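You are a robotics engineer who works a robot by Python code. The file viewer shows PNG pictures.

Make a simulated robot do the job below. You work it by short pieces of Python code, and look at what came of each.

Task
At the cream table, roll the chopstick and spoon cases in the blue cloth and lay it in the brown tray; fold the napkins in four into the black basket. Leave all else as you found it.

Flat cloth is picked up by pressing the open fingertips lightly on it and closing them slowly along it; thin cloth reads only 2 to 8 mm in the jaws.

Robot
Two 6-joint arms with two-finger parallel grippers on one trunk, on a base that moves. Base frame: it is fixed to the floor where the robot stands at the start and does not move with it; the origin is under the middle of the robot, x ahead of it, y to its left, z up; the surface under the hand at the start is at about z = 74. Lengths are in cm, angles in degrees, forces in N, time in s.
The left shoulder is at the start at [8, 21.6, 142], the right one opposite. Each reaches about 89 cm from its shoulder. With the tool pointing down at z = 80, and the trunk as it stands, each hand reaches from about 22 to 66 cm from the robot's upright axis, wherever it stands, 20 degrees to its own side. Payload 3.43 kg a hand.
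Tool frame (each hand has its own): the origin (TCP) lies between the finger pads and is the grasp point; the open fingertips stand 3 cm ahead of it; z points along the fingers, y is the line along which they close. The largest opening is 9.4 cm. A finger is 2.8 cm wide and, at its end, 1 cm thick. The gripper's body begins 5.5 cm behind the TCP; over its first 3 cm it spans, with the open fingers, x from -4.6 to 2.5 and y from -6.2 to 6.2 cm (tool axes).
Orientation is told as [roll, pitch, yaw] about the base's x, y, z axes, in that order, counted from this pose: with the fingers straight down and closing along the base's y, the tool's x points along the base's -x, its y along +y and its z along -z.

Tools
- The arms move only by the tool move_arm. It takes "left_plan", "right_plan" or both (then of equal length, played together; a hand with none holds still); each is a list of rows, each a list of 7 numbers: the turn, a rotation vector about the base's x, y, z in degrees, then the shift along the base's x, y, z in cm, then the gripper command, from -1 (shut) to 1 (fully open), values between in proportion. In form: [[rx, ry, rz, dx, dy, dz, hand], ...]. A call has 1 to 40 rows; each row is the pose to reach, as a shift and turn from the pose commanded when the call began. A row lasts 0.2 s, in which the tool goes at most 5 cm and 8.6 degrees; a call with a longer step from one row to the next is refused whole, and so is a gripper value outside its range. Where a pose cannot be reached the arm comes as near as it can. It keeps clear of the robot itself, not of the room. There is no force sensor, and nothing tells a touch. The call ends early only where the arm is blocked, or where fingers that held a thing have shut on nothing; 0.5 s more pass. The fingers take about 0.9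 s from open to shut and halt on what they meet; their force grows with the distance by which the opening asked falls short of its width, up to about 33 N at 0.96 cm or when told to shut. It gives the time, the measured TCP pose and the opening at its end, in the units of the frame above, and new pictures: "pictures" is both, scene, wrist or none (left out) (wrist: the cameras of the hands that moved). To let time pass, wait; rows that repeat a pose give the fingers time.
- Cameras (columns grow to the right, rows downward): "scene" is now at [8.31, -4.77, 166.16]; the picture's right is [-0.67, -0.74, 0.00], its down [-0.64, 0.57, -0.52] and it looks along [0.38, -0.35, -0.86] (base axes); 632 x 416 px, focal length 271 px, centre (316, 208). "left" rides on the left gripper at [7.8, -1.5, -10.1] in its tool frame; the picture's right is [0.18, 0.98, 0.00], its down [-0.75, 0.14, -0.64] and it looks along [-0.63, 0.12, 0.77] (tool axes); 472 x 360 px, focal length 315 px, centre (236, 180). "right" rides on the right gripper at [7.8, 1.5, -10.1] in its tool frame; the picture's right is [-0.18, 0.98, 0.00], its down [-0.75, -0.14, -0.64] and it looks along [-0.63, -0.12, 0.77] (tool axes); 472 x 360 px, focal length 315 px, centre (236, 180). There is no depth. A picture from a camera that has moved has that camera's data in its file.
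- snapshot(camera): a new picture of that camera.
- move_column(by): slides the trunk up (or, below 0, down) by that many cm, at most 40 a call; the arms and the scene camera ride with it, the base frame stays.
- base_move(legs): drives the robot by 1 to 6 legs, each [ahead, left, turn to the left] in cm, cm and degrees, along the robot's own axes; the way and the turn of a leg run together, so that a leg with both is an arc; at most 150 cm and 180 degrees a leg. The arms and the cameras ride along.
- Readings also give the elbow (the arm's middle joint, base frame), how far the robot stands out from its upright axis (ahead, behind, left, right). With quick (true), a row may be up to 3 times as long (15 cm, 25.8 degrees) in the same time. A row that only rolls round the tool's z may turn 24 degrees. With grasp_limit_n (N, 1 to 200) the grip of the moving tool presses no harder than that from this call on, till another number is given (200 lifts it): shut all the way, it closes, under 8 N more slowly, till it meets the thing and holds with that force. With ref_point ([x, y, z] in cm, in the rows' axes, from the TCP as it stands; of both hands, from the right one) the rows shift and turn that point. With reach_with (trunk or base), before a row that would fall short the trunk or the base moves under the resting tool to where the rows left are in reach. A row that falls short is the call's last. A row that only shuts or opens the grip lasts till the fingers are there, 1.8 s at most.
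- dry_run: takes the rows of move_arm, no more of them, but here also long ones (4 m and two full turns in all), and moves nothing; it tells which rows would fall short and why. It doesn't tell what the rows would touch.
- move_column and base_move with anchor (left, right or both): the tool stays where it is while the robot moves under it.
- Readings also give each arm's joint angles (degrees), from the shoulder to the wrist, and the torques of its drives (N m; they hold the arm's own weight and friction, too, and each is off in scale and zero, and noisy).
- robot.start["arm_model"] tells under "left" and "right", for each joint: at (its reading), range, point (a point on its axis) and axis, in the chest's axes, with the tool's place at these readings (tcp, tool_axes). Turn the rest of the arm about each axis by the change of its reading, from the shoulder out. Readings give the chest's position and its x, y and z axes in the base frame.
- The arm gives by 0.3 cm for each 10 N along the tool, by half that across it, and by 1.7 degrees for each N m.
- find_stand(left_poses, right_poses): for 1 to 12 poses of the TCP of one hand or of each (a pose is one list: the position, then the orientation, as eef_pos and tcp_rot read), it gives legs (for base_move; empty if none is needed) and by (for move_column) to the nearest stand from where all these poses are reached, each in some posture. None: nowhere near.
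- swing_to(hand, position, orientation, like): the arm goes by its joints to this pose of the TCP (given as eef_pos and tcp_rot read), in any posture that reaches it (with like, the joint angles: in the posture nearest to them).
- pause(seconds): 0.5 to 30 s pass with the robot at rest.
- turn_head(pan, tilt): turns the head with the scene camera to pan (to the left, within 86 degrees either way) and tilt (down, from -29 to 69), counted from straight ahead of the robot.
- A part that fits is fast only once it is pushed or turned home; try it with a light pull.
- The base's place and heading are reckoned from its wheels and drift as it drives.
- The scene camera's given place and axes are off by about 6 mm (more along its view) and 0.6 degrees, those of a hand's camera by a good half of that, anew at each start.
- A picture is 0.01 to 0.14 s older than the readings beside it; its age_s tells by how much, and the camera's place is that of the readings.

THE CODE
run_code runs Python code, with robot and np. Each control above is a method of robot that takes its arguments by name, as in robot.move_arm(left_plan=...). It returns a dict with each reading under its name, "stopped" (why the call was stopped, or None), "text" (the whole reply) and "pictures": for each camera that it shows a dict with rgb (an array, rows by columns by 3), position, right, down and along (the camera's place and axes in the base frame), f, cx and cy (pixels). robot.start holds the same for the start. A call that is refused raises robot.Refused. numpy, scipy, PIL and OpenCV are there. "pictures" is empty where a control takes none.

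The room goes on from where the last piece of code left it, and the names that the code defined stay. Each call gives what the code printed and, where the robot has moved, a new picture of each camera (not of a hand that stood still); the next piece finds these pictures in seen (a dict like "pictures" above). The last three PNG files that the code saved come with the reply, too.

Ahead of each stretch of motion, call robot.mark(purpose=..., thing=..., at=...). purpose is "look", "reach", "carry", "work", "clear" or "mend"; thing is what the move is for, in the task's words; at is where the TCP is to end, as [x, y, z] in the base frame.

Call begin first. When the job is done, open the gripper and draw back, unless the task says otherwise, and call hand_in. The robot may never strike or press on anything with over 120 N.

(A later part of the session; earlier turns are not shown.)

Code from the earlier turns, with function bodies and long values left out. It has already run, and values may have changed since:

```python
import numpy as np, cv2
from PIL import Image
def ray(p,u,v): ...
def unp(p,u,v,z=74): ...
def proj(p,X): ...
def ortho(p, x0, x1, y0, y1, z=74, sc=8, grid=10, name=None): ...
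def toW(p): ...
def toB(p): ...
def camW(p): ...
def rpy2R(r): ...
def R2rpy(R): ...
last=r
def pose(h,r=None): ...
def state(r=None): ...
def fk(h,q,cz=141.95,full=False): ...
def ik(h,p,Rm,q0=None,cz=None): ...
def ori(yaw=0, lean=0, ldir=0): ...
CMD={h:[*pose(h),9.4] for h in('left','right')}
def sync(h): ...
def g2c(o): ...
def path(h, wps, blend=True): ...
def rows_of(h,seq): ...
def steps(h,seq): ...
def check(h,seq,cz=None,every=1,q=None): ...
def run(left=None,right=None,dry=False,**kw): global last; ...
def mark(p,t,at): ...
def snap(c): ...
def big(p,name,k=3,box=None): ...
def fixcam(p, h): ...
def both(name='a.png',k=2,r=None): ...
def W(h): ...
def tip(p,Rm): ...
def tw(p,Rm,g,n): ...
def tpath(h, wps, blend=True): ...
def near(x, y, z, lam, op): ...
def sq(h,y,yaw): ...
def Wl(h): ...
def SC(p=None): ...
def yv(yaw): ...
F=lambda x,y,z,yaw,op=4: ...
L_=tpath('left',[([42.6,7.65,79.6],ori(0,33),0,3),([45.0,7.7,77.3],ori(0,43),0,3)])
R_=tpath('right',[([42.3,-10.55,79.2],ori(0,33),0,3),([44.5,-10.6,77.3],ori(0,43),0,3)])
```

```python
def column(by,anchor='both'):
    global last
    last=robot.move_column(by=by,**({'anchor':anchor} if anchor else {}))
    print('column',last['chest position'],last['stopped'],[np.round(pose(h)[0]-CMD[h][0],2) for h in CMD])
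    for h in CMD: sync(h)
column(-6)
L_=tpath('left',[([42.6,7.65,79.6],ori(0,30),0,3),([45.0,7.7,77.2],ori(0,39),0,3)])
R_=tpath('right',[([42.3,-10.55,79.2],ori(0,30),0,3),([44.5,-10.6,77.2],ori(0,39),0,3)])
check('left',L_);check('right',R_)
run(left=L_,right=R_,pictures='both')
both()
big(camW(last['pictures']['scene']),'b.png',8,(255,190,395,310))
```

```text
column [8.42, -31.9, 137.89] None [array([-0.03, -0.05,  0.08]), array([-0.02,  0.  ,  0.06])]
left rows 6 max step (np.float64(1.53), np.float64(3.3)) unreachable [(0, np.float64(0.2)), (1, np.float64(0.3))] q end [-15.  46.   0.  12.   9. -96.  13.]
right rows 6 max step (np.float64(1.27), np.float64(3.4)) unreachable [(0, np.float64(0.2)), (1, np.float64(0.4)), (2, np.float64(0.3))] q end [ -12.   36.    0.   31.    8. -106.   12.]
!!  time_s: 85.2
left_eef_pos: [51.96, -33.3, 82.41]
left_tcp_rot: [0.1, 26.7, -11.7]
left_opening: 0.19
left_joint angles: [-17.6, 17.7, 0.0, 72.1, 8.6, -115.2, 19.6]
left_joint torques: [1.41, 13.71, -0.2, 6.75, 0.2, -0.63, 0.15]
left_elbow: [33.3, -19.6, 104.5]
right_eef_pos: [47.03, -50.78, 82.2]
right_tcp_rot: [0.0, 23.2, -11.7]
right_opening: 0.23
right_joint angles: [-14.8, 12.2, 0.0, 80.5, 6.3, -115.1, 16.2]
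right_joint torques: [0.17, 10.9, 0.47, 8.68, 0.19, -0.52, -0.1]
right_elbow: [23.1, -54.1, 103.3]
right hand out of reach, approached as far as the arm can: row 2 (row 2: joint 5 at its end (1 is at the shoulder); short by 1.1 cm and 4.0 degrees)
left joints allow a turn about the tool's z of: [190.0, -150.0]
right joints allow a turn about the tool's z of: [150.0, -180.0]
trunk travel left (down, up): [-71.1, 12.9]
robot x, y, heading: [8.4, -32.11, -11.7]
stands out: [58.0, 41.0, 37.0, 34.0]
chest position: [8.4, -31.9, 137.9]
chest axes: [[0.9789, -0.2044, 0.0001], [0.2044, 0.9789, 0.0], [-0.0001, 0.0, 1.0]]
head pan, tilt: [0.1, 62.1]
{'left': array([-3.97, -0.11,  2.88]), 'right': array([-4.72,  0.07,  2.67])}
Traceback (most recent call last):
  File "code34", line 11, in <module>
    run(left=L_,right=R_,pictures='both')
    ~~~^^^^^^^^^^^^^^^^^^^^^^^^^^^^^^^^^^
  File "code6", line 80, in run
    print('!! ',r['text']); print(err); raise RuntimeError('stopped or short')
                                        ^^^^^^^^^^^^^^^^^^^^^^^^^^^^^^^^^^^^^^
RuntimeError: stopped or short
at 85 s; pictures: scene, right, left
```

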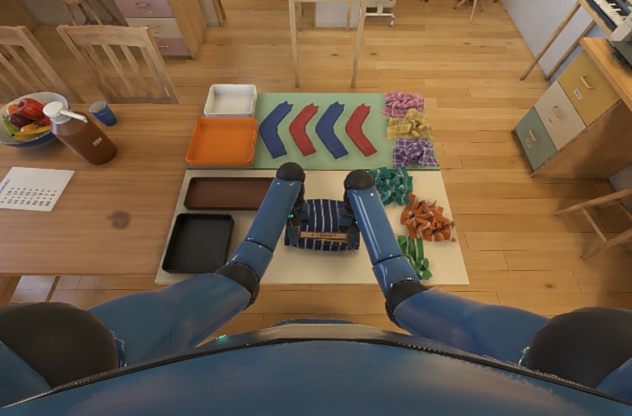

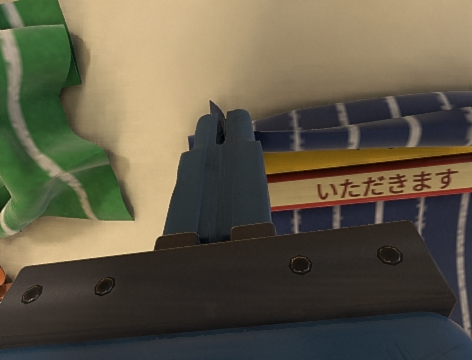

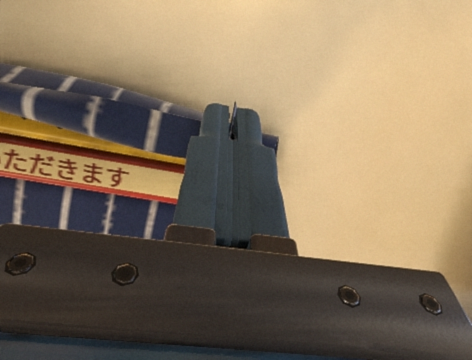

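```python
sync('left');sync('right')
def go(left=None,right=None,**kw):
    bad=[]
    for h,q in(('left',left),('right',right)):
        if q is not None:
            bad+=[b for b in check(h,q) if b[1]>.25]
    if bad: raise RuntimeError('not reachable, nothing moved')
    return run(left=left,right=right,**kw)
L_=tpath('left',[([43.7,7.68,78.6],ori(0,29),0,2),([45.0,7.7,77.2],ori(0,37),0,2)])
R_=tpath('right',[([43.2,-10.58,78.4],ori(0,27),0,2),([44.5,-10.6,77.2],ori(0,36),0,2)])
go(left=L_,right=R_,pictures='both')
both()
big(camW(last['pictures']['scene']),'b.png',8,(255,190,395,310))
```

```text
left rows 4 max step (np.float64(1.36), np.float64(4.0)) unreachable [] q end [ -15.   38.    0.   30.    9. -103.   14.]
right rows 4 max step (np.float64(1.74), np.float64(4.5)) unreachable [] q end [ -12.   32.    0.   41.    8. -108.   12.]
t 87.1 {'left': ([46.93, 7.7, 79.68], 'err', [0.12, -0.0, 0.08], 'open', 0.19), 'right': ([46.31, -10.53, 79.67], 'err', [0.05, 0.07, 0.04], 'open', 0.23)} cz 137.9
at 87 s; pictures: scene, right, left, a.png, b.png
```

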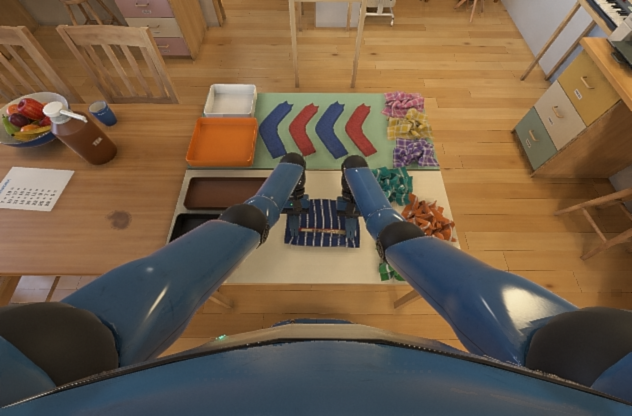

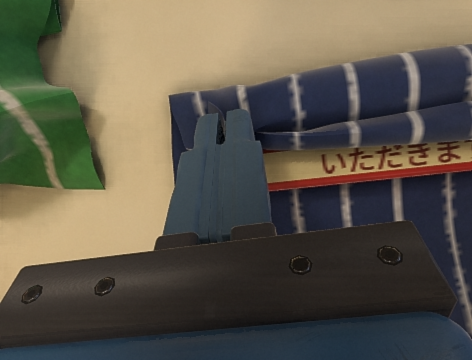

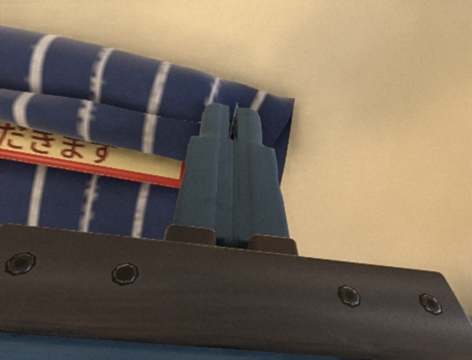

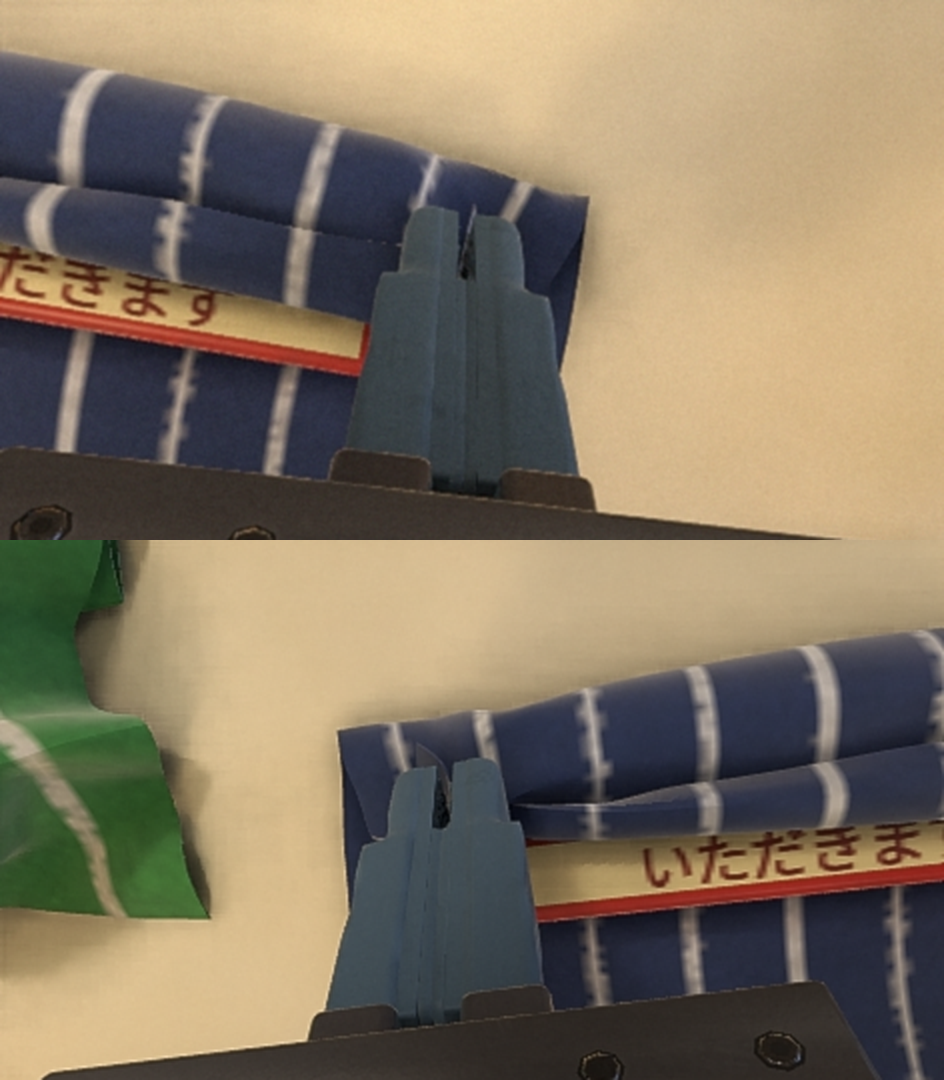

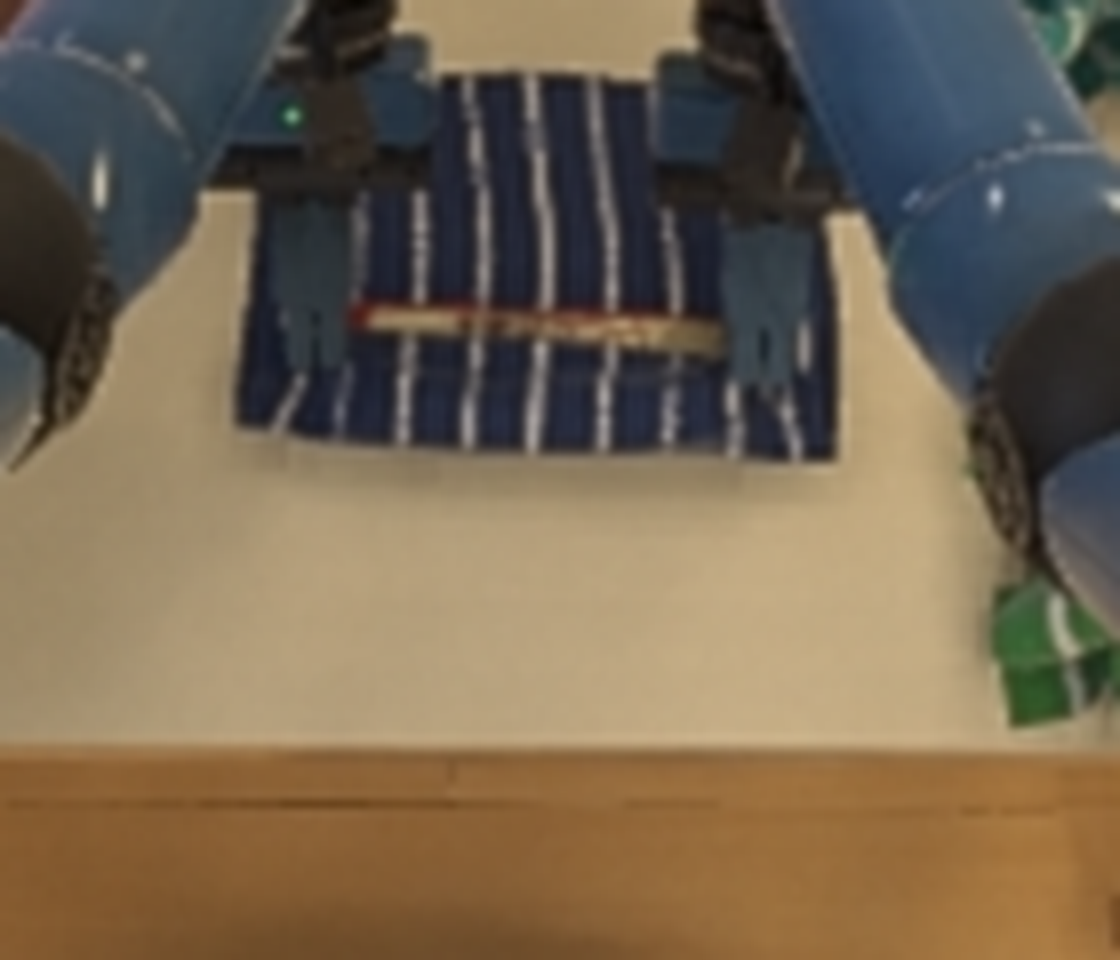

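```python
mark('clear','blue cloth near edge',[49.5,7.7,80])
L_=tpath('left',[([45.3,7.75,77.2],ori(0,36),.7,2),([48.2,7.9,77.1],ori(0,27),1.0,5)],blend=False)
R_=tpath('right',[([44.9,-10.65,77.2],ori(0,35),.7,2),([47.9,-10.8,77.1],ori(0,27),1.0,5)],blend=False)
go(left=L_,right=R_,pictures='both')
both()
big(camW(last['pictures']['scene']),'b.png',8,(255,190,395,310))
```

```text
left rows 7 max step (np.float64(0.5), np.float64(1.8)) unreachable [] q end [ -15.   33.    0.   42.    7. -102.   15.]
right rows 7 max step (np.float64(0.53), np.float64(1.6)) unreachable [] q end [ -12.   30.    0.   47.    6. -104.   12.]
t 90.0 {'left': ([49.55, 7.92, 79.94], 'err', [-0.01, 0.02, 0.17], 'open', 0.95), 'right': ([49.22, -10.81, 79.83], 'err', [-0.04, -0.01, 0.06], 'open', 0.91)} cz 137.89
at 90 s; pictures: scene, right, left, a.png, b.png
```

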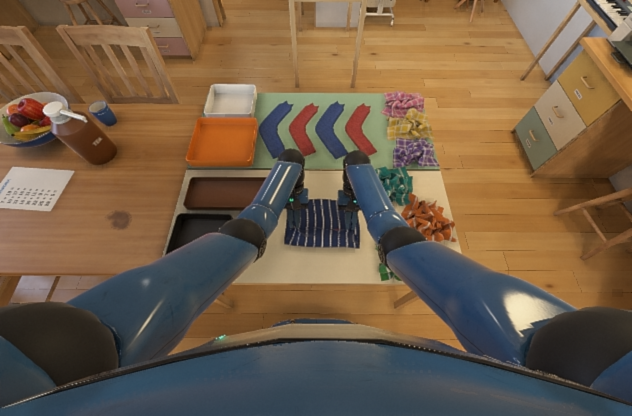

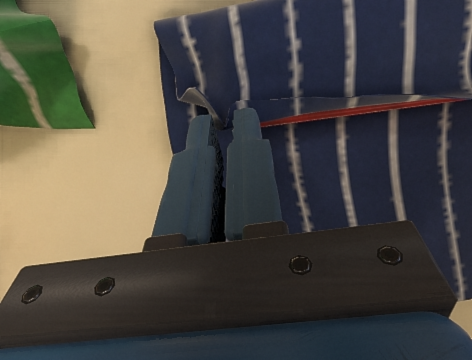

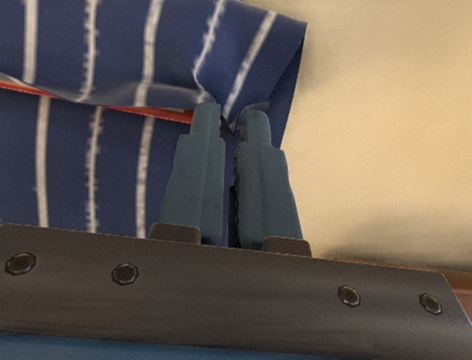

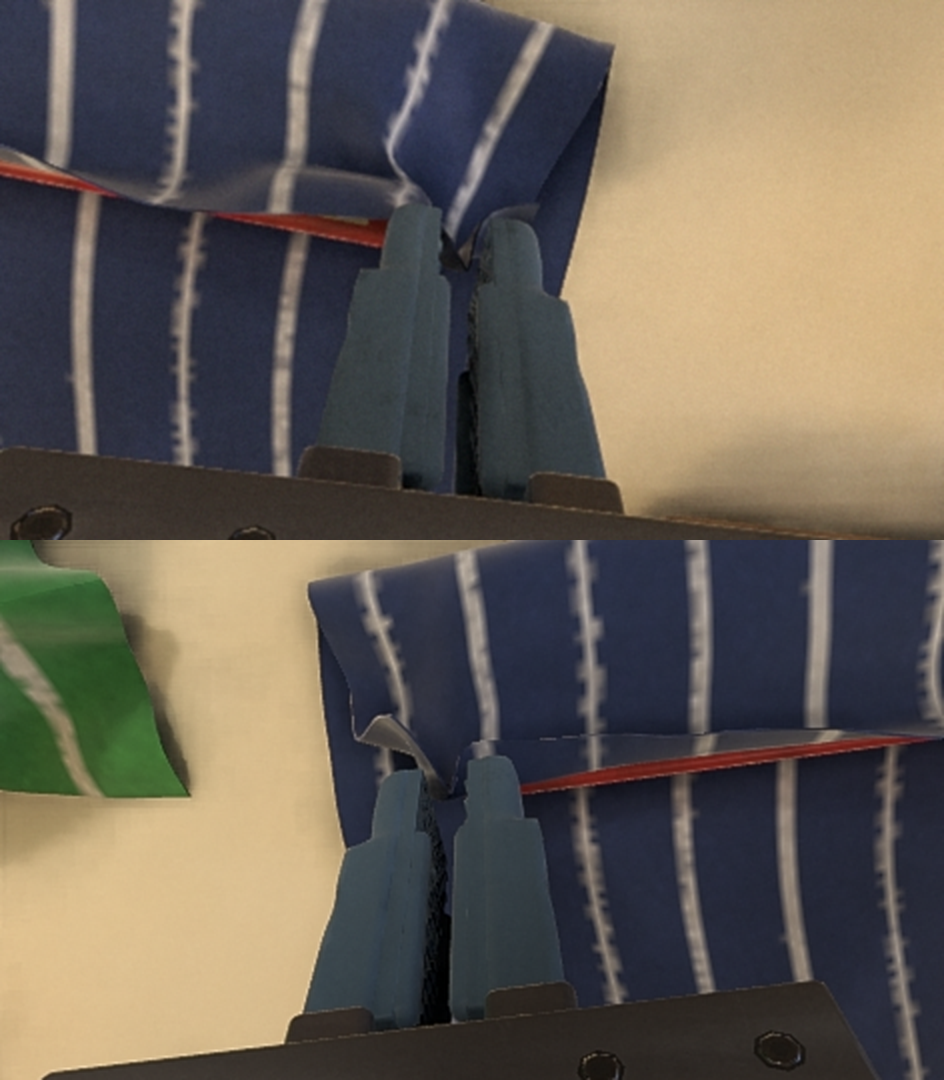

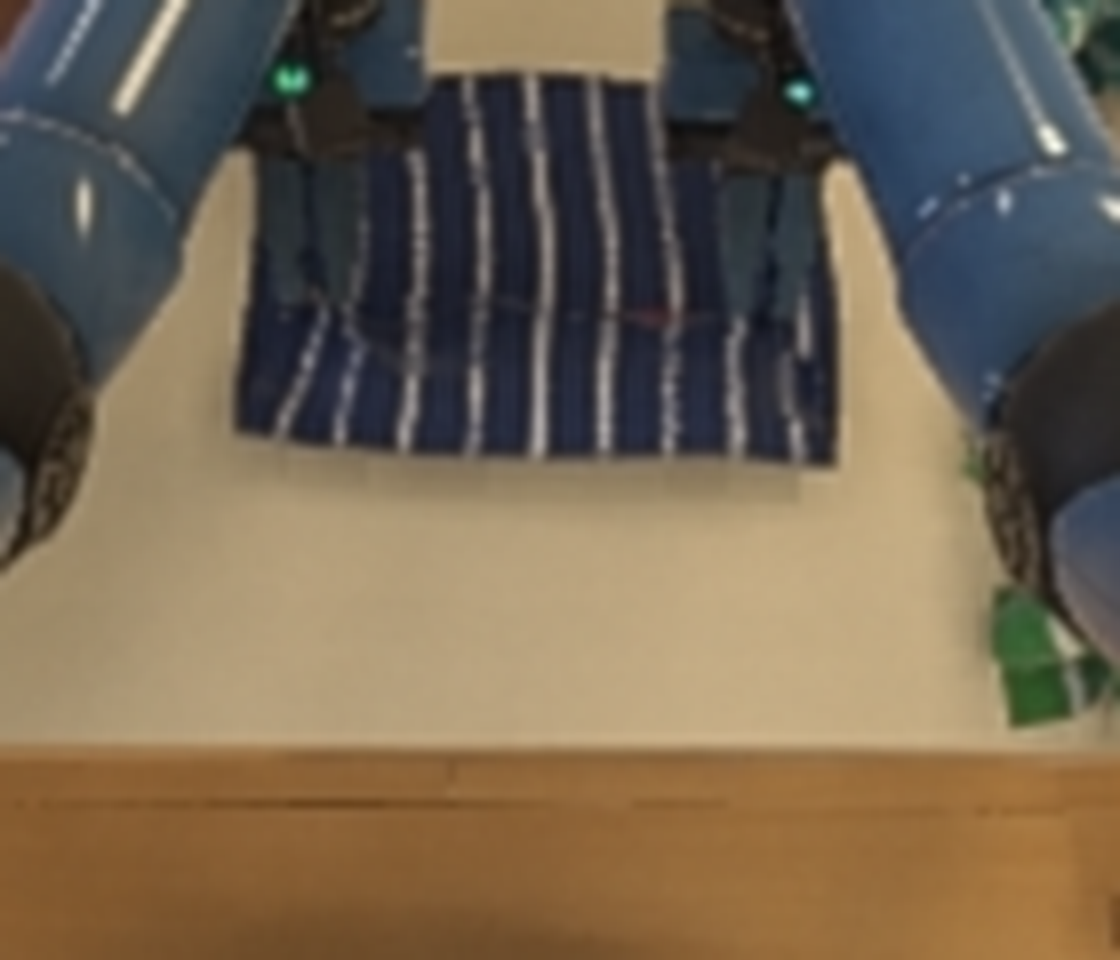

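```python
mark('reach','blue cloth far edge',[60,9.5,80.5])
L_=tpath('left',[([50.6,8.2,77.0],ori(0,21),1.3,3),([56,9,78.2],ori(0,9),2.9,3),([60,9.4,77.5],ori(0,0),2.9,3)])
R_=tpath('right',[([50.3,-11.0,77.0],ori(0,21),1.3,3),([56,-11.3,78.2],ori(0,9),2.9,3),([60,-11.6,77.5],ori(0,0),2.9,3)])
go(left=L_,right=R_,pictures='both')
pl,pr=Wl('left'),Wl('right')
both()
a=ortho(pl,50,68,-2,20,z=74.2,sc=32,grid=1);b=ortho(pr,50,68,-22,0,z=74.2,sc=32,grid=1)
Image.fromarray(np.hstack([a,b])).save('b.png')
ortho(SC(),34,64,-20,18,z=76,sc=26,grid=2,name='c.png');
```

```text
left rows 9 max step (np.float64(1.94), np.float64(4.0)) unreachable [] q end [-13.  32.   0.  49.  -0. -82.  13.]
right rows 9 max step (np.float64(2.05), np.float64(4.0)) unreachable [] q end [-11.  31.   0.  51.   0. -82.  11.]
t 92.3 {'left': ([60.03, 9.42, 80.72], 'err', [0.03, 0.02, 0.22], 'open', 2.93), 'right': ([59.98, -11.61, 80.58], 'err', [-0.02, -0.01, 0.08], 'open', 2.93)} cz 137.9
at 92 s; pictures: scene, right, left, a.png, b.png, c.png
```

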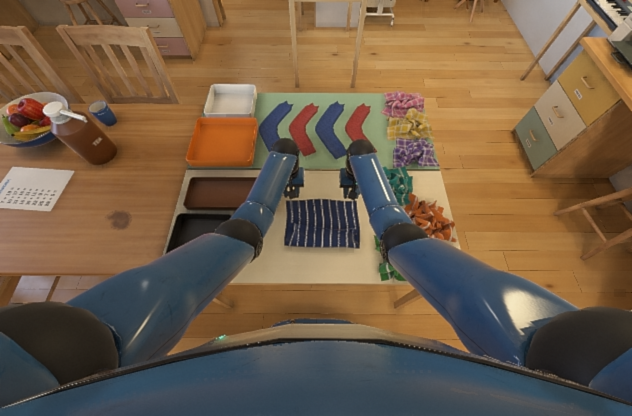

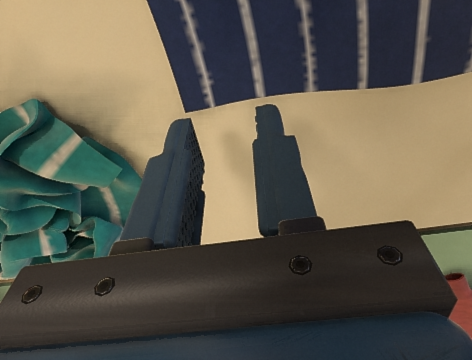

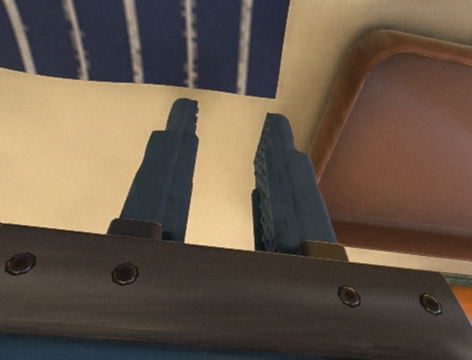

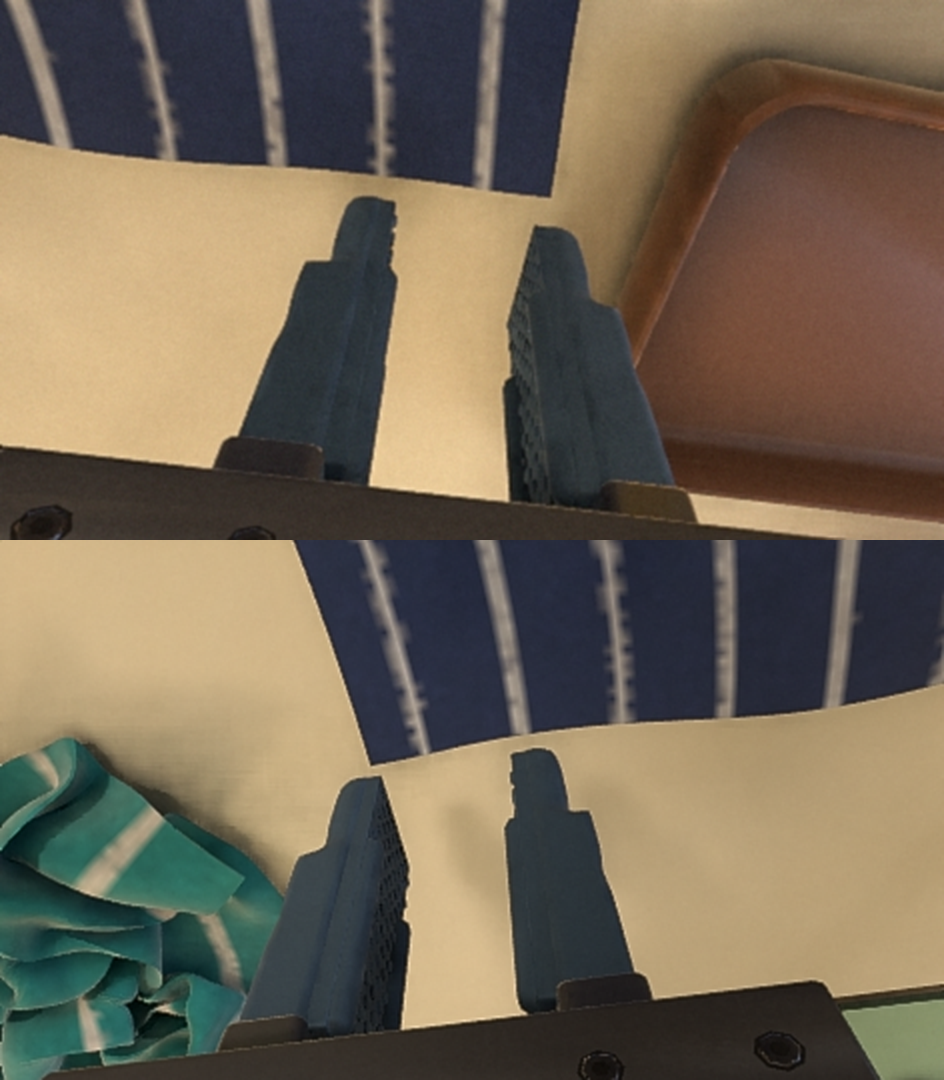

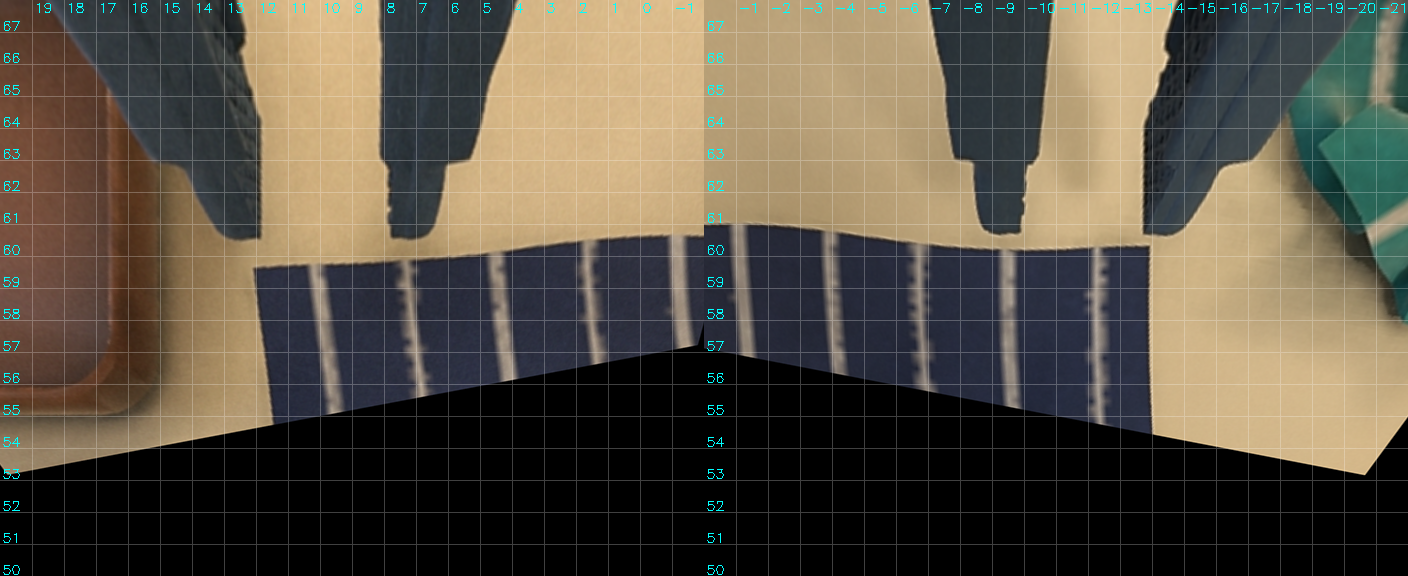

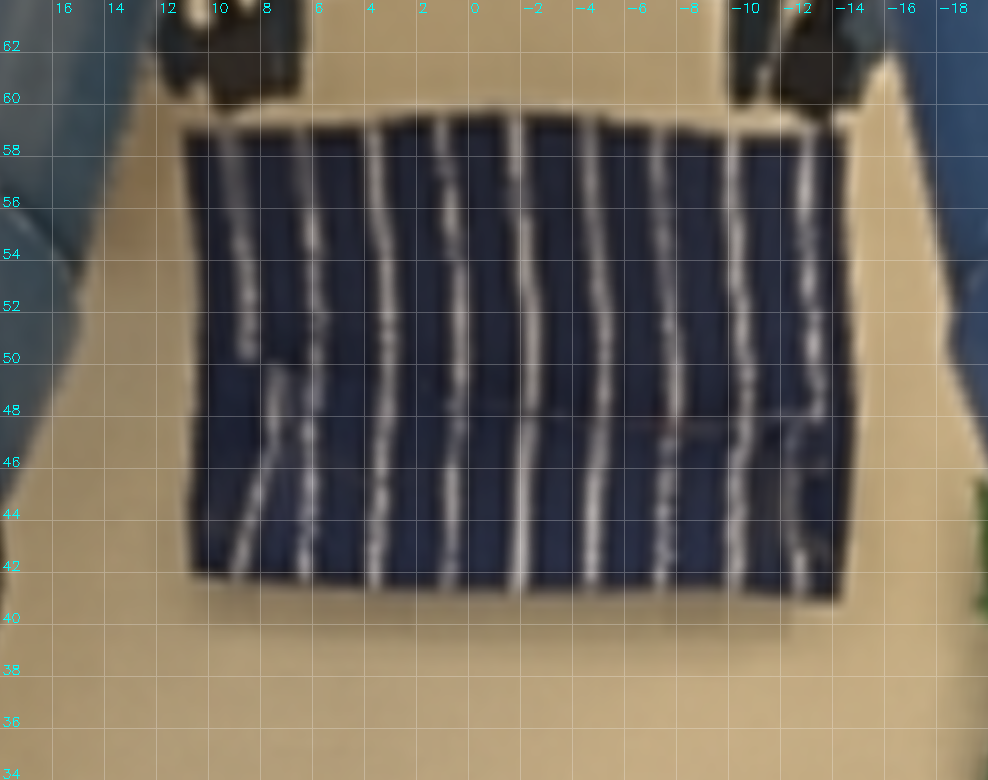

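```python
sync('left');sync('right')
mark('work','blue cloth: pinch far edge',[59.8,8.5,77])
L_=tpath('left',[([59.75,9.6,75],None,2.9,3),([59.75,9.6,73.95],None,2.9,2)])
R_=tpath('right',[([60.1,-11.5,75],None,2.9,3),([60.1,-11.5,73.95],None,2.9,2)])
L_+=[(np.array([59.75,9.6-1.1*k/7,76.95]),L_[-1][1],2.9*(1-k/7)) for k in range(1,8)]
R_+=[(np.array([60.1,-11.5+1.1*k/7,76.95]),R_[-1][1],2.9*(1-k/7)) for k in range(1,8)]
go(left=L_,right=R_,pictures='wrist')
print(last['left_joint torques'],last['right_joint torques'])
both()
```

```text
left rows 12 max step (np.float64(1.08), np.float64(0.0)) unreachable [] q end [-14.  36.   0.  36.   0. -72.  14.]
right rows 12 max step (np.float64(1.0), np.float64(0.0)) unreachable [] q end [-12.  36.   0.  36.   0. -72.  12.]
t 95.2 {'left': ([59.73, 8.57, 77.12], 'err', [-0.02, 0.07, 0.17], 'open', 0.11), 'right': ([60.06, -10.41, 77.16], 'err', [-0.04, -0.01, 0.21], 'open', 0.19)} cz 137.9
[-0.08, 15.07, -0.31, 5.51, 0.28, -0.14, 0.24] [-0.45, 13.28, 0.41, 7.01, 0.43, -0.06, -0.08]
at 95 s; pictures: scene, right, left, a.png
```

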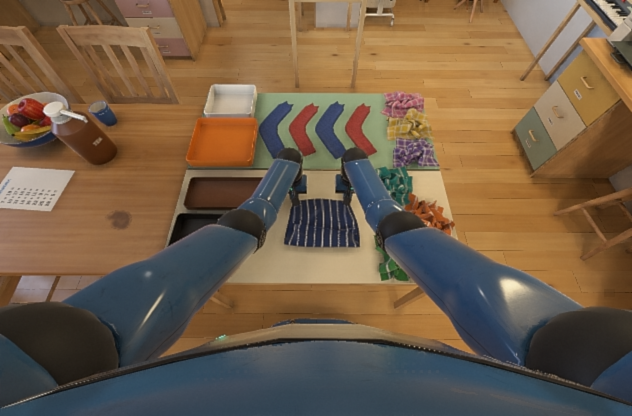

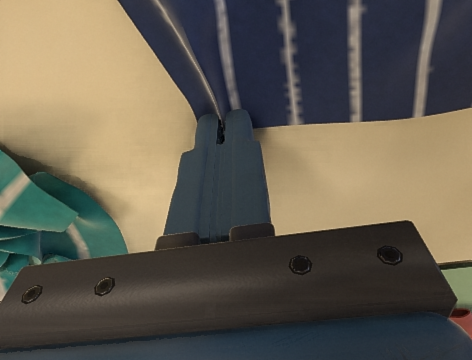

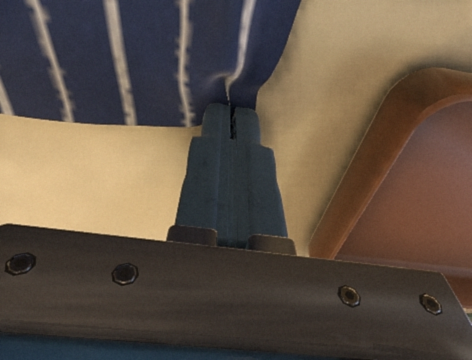

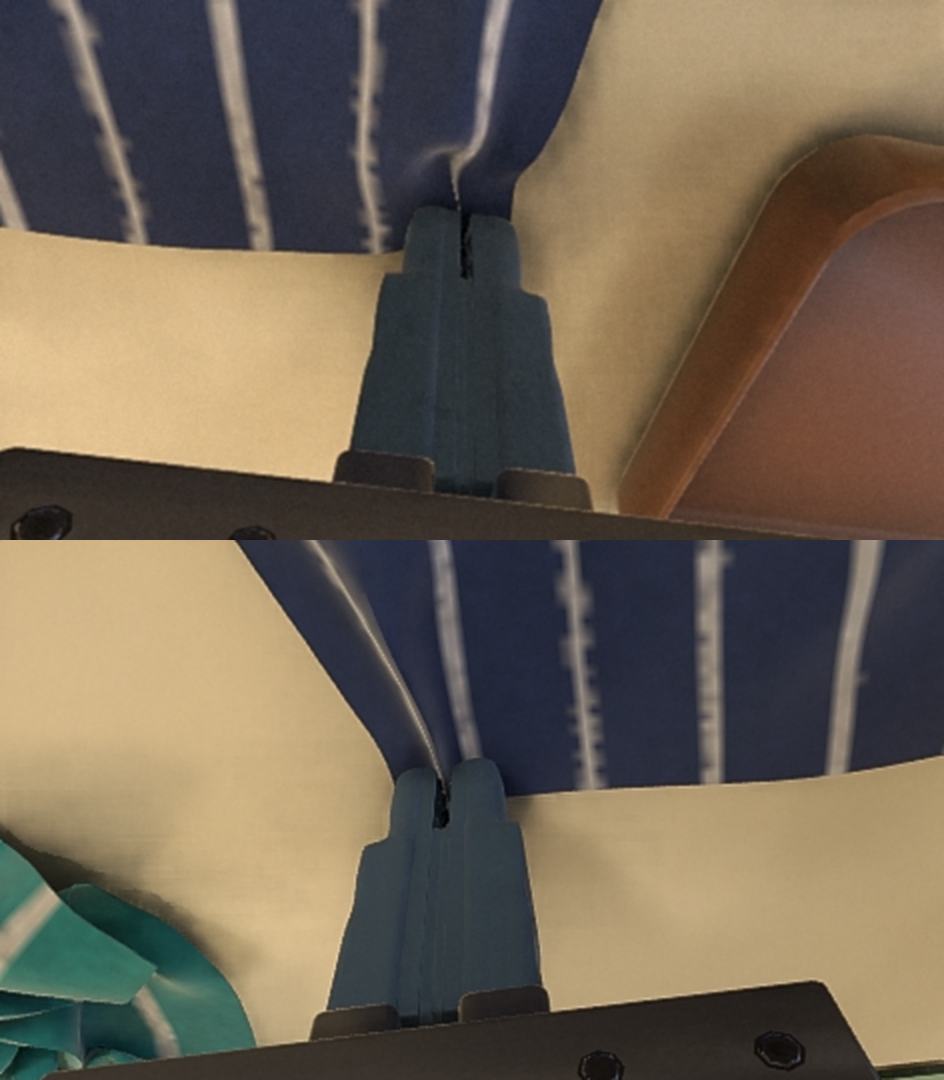

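```python
mark('work','blue cloth: wind round the cases',[50.5,8.6,85.5])
L_=tpath('left',[([58.7,8.55,77.5],ori(0,-4),0,3),([52.0,8.6,82.8],ori(0,-20),0,5)])
R_=tpath('right',[([59.0,-10.45,77.5],ori(0,-4),0,3),([52.0,-10.5,83.2],ori(0,-20),0,5)])
go(left=L_,right=R_,pictures='both')
both()
big(camW(last['pictures']['scene']),'b.png',8,(255,160,395,280))
```

```text
left rows 8 max step (np.float64(2.24), np.float64(3.2)) unreachable [] q end [-20.   4.   0.  97.  -7. -83.  20.]
right rows 8 max step (np.float64(2.36), np.float64(3.2)) unreachable [] q end [-17.   3.   0.  99.  -6. -83.  17.]
t 97.3 {'left': ([50.97, 8.63, 85.53], 'err', [-0.0, 0.03, -0.09], 'open', 0.08), 'right': ([50.96, -10.41, 86.02], 'err', [-0.02, 0.09, 0.0], 'open', 0.19)} cz 137.9
at 97 s; pictures: scene, right, left, a.png, b.png
```

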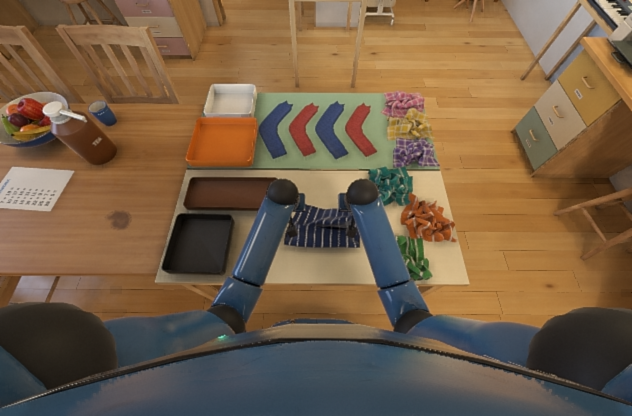

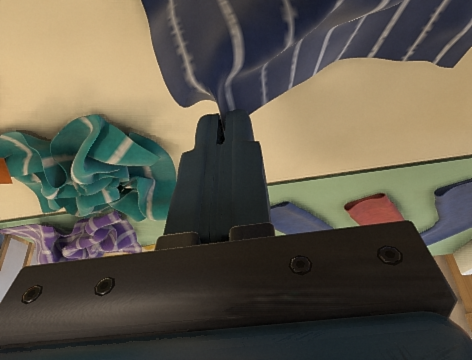

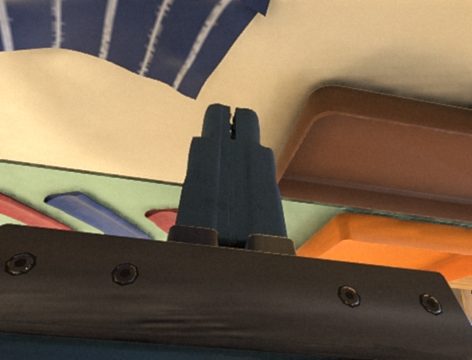

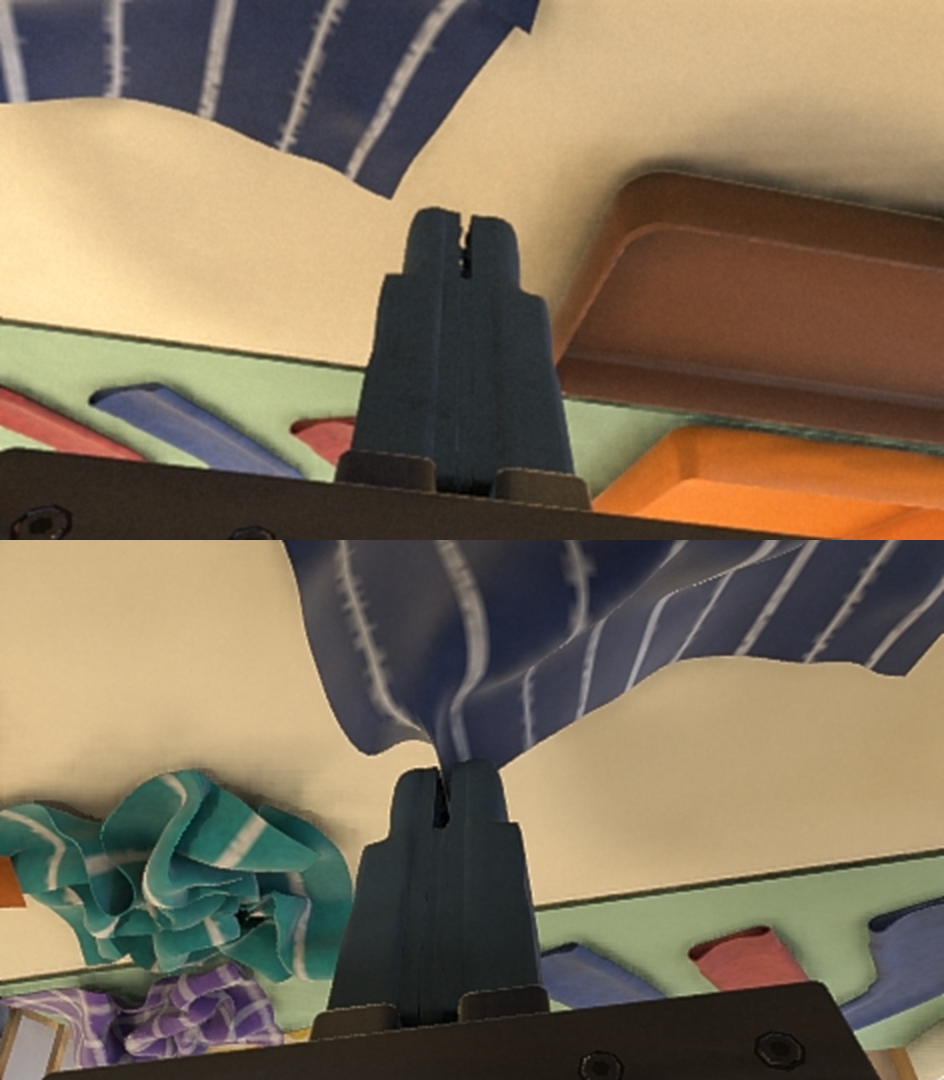

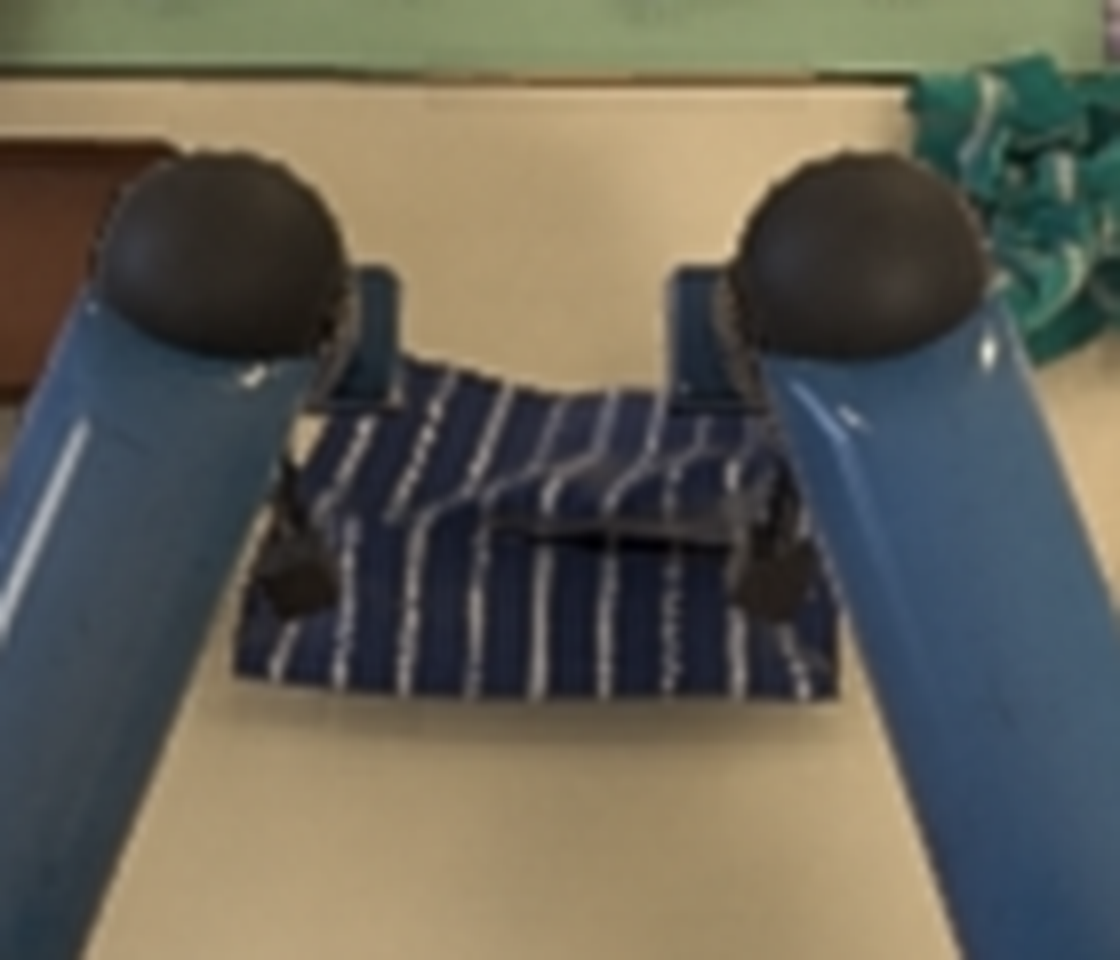

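```python
pl,pr=Wl('left'),Wl('right')
a=ortho(pl,46,66,-8,16,z=74.2,sc=30,grid=1);b=ortho(pr,46,66,-8,16,z=74.2,sc=30,grid=1)
Image.fromarray(np.hstack([a,b])).save('b.png')
```

```text
at 97 s; pictures: b.png
```

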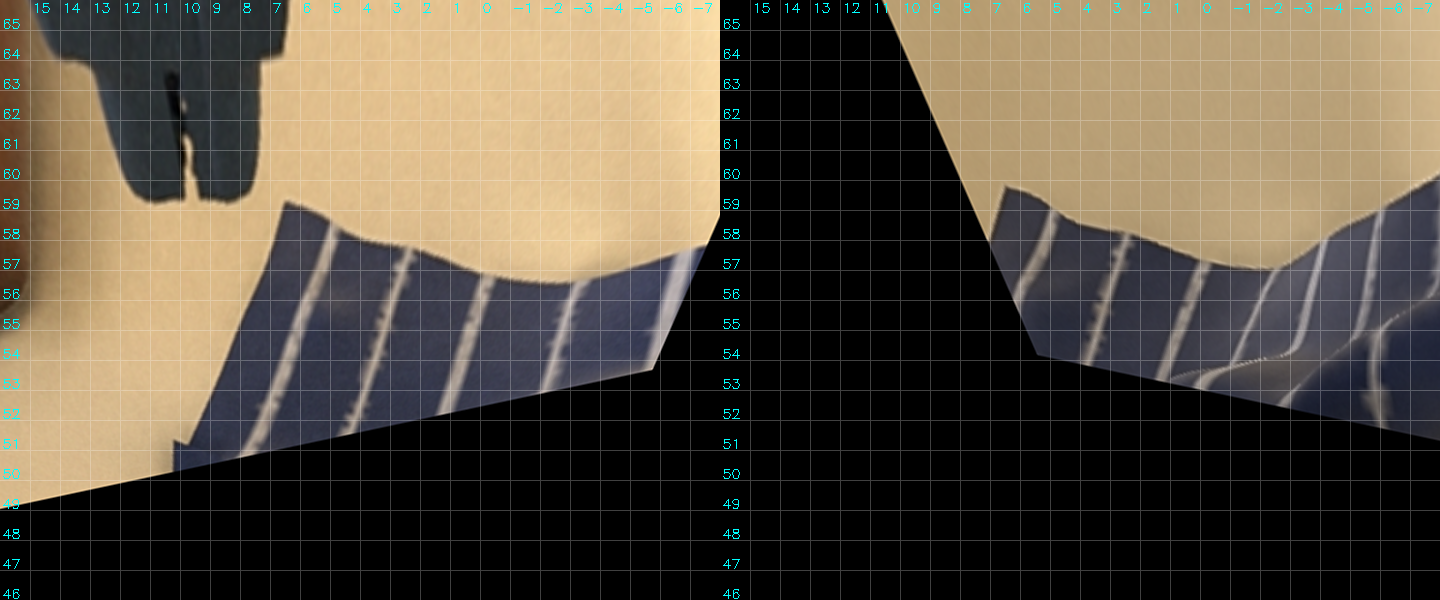

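```python
mark('mend','blue cloth far left corner',[58.1,4.3,77])
L_=tpath('left',[([56.5,5.6,78.5],ori(-13,-6),3.1,4),([58.1,4.3,75.2],ori(-20),3.1,3),([58.1,4.3,73.95],None,3.1,2)])
L_+=[(np.array([58.1,4.3,76.95-.003*k]),L_[-1][1],3.1*(1-k/7)) for k in range(1,8)]
go(left=L_,pictures='wrist')
print(last['left_joint torques'],last['left_tcp_rot'])
both()
```

```text
left rows 16 max step (np.float64(2.06), np.float64(4.8)) unreachable [] q end [-19.  35.   0.  38.  -0. -73.  -1.]
t 103.3 {'left': ([58.09, 4.22, 77.12], 'err', [-0.01, -0.08, 0.19], 'open', 0.19)} cz 137.9
[2.64, 15.29, -0.47, 5.1, -0.58, -0.05, 0.17] [-0.5, -0.1, -32.1]
at 103 s; pictures: scene, left, a.png
```

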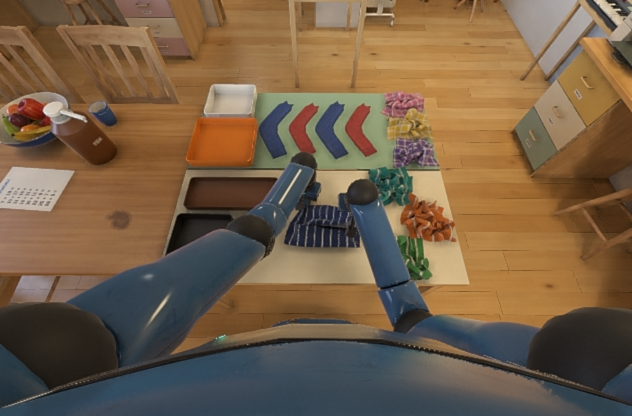

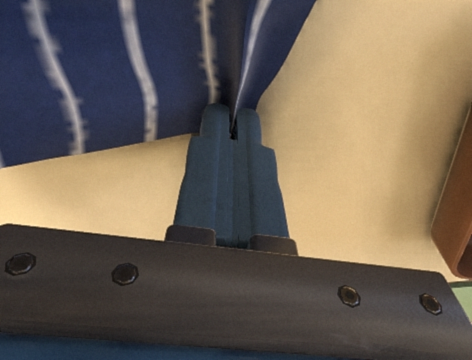

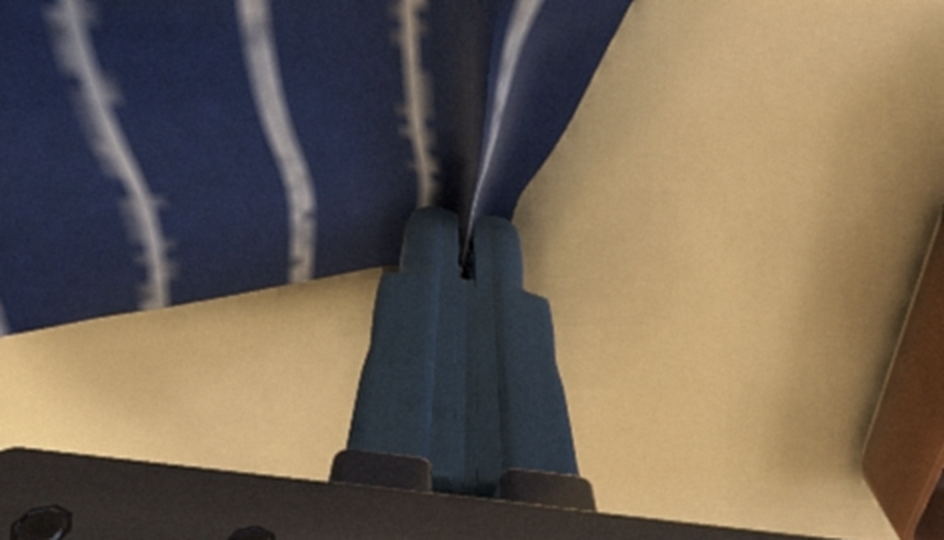

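```python
mark('work','blue cloth: wind round the cases',[38.2,8,78.2])
L_=tpath('left',[([57.2,5.2,77.5],ori(-15,-4),0,2),([51.6,8.0,82.9],ori(0,-20),0,4),([46,8.0,83.6],ori(0,-32),0,3),([41.4,8.05,80.0],ori(0,-42),0,3),([40.3,8.1,76.2],ori(0,-45),0,3)])
R_=tpath('right',[([51.8,-10.45,83.2],ori(0,-20),0,6),([46,-10.45,84.0],ori(0,-32),0,3),([41.0,-10.45,80.1],ori(0,-42),0,3),([39.8,-10.5,76.1],ori(0,-45),0,3)])
go(left=L_,right=R_,pictures='both')
both()
big(camW(last['pictures']['scene']),'b.png',8,(255,180,395,300))
```

```text
left rows 15 max step (np.float64(2.44), np.float64(5.5)) unreachable [] q end [-41. -21.   0. 100. -38. -48.  59.]
right rows 15 max step (np.float64(2.62), np.float64(4.0)) unreachable [] q end [-36. -24.   0. 101. -36. -45.  55.]
t 106.8 {'left': ([38.12, 8.08, 78.28], 'err', [-0.05, -0.02, -0.04], 'open', 0.19), 'right': ([37.63, -10.36, 78.24], 'err', [-0.04, 0.14, 0.02], 'open', 0.19)} cz 137.9
at 107 s; pictures: scene, right, left, a.png, b.png
```

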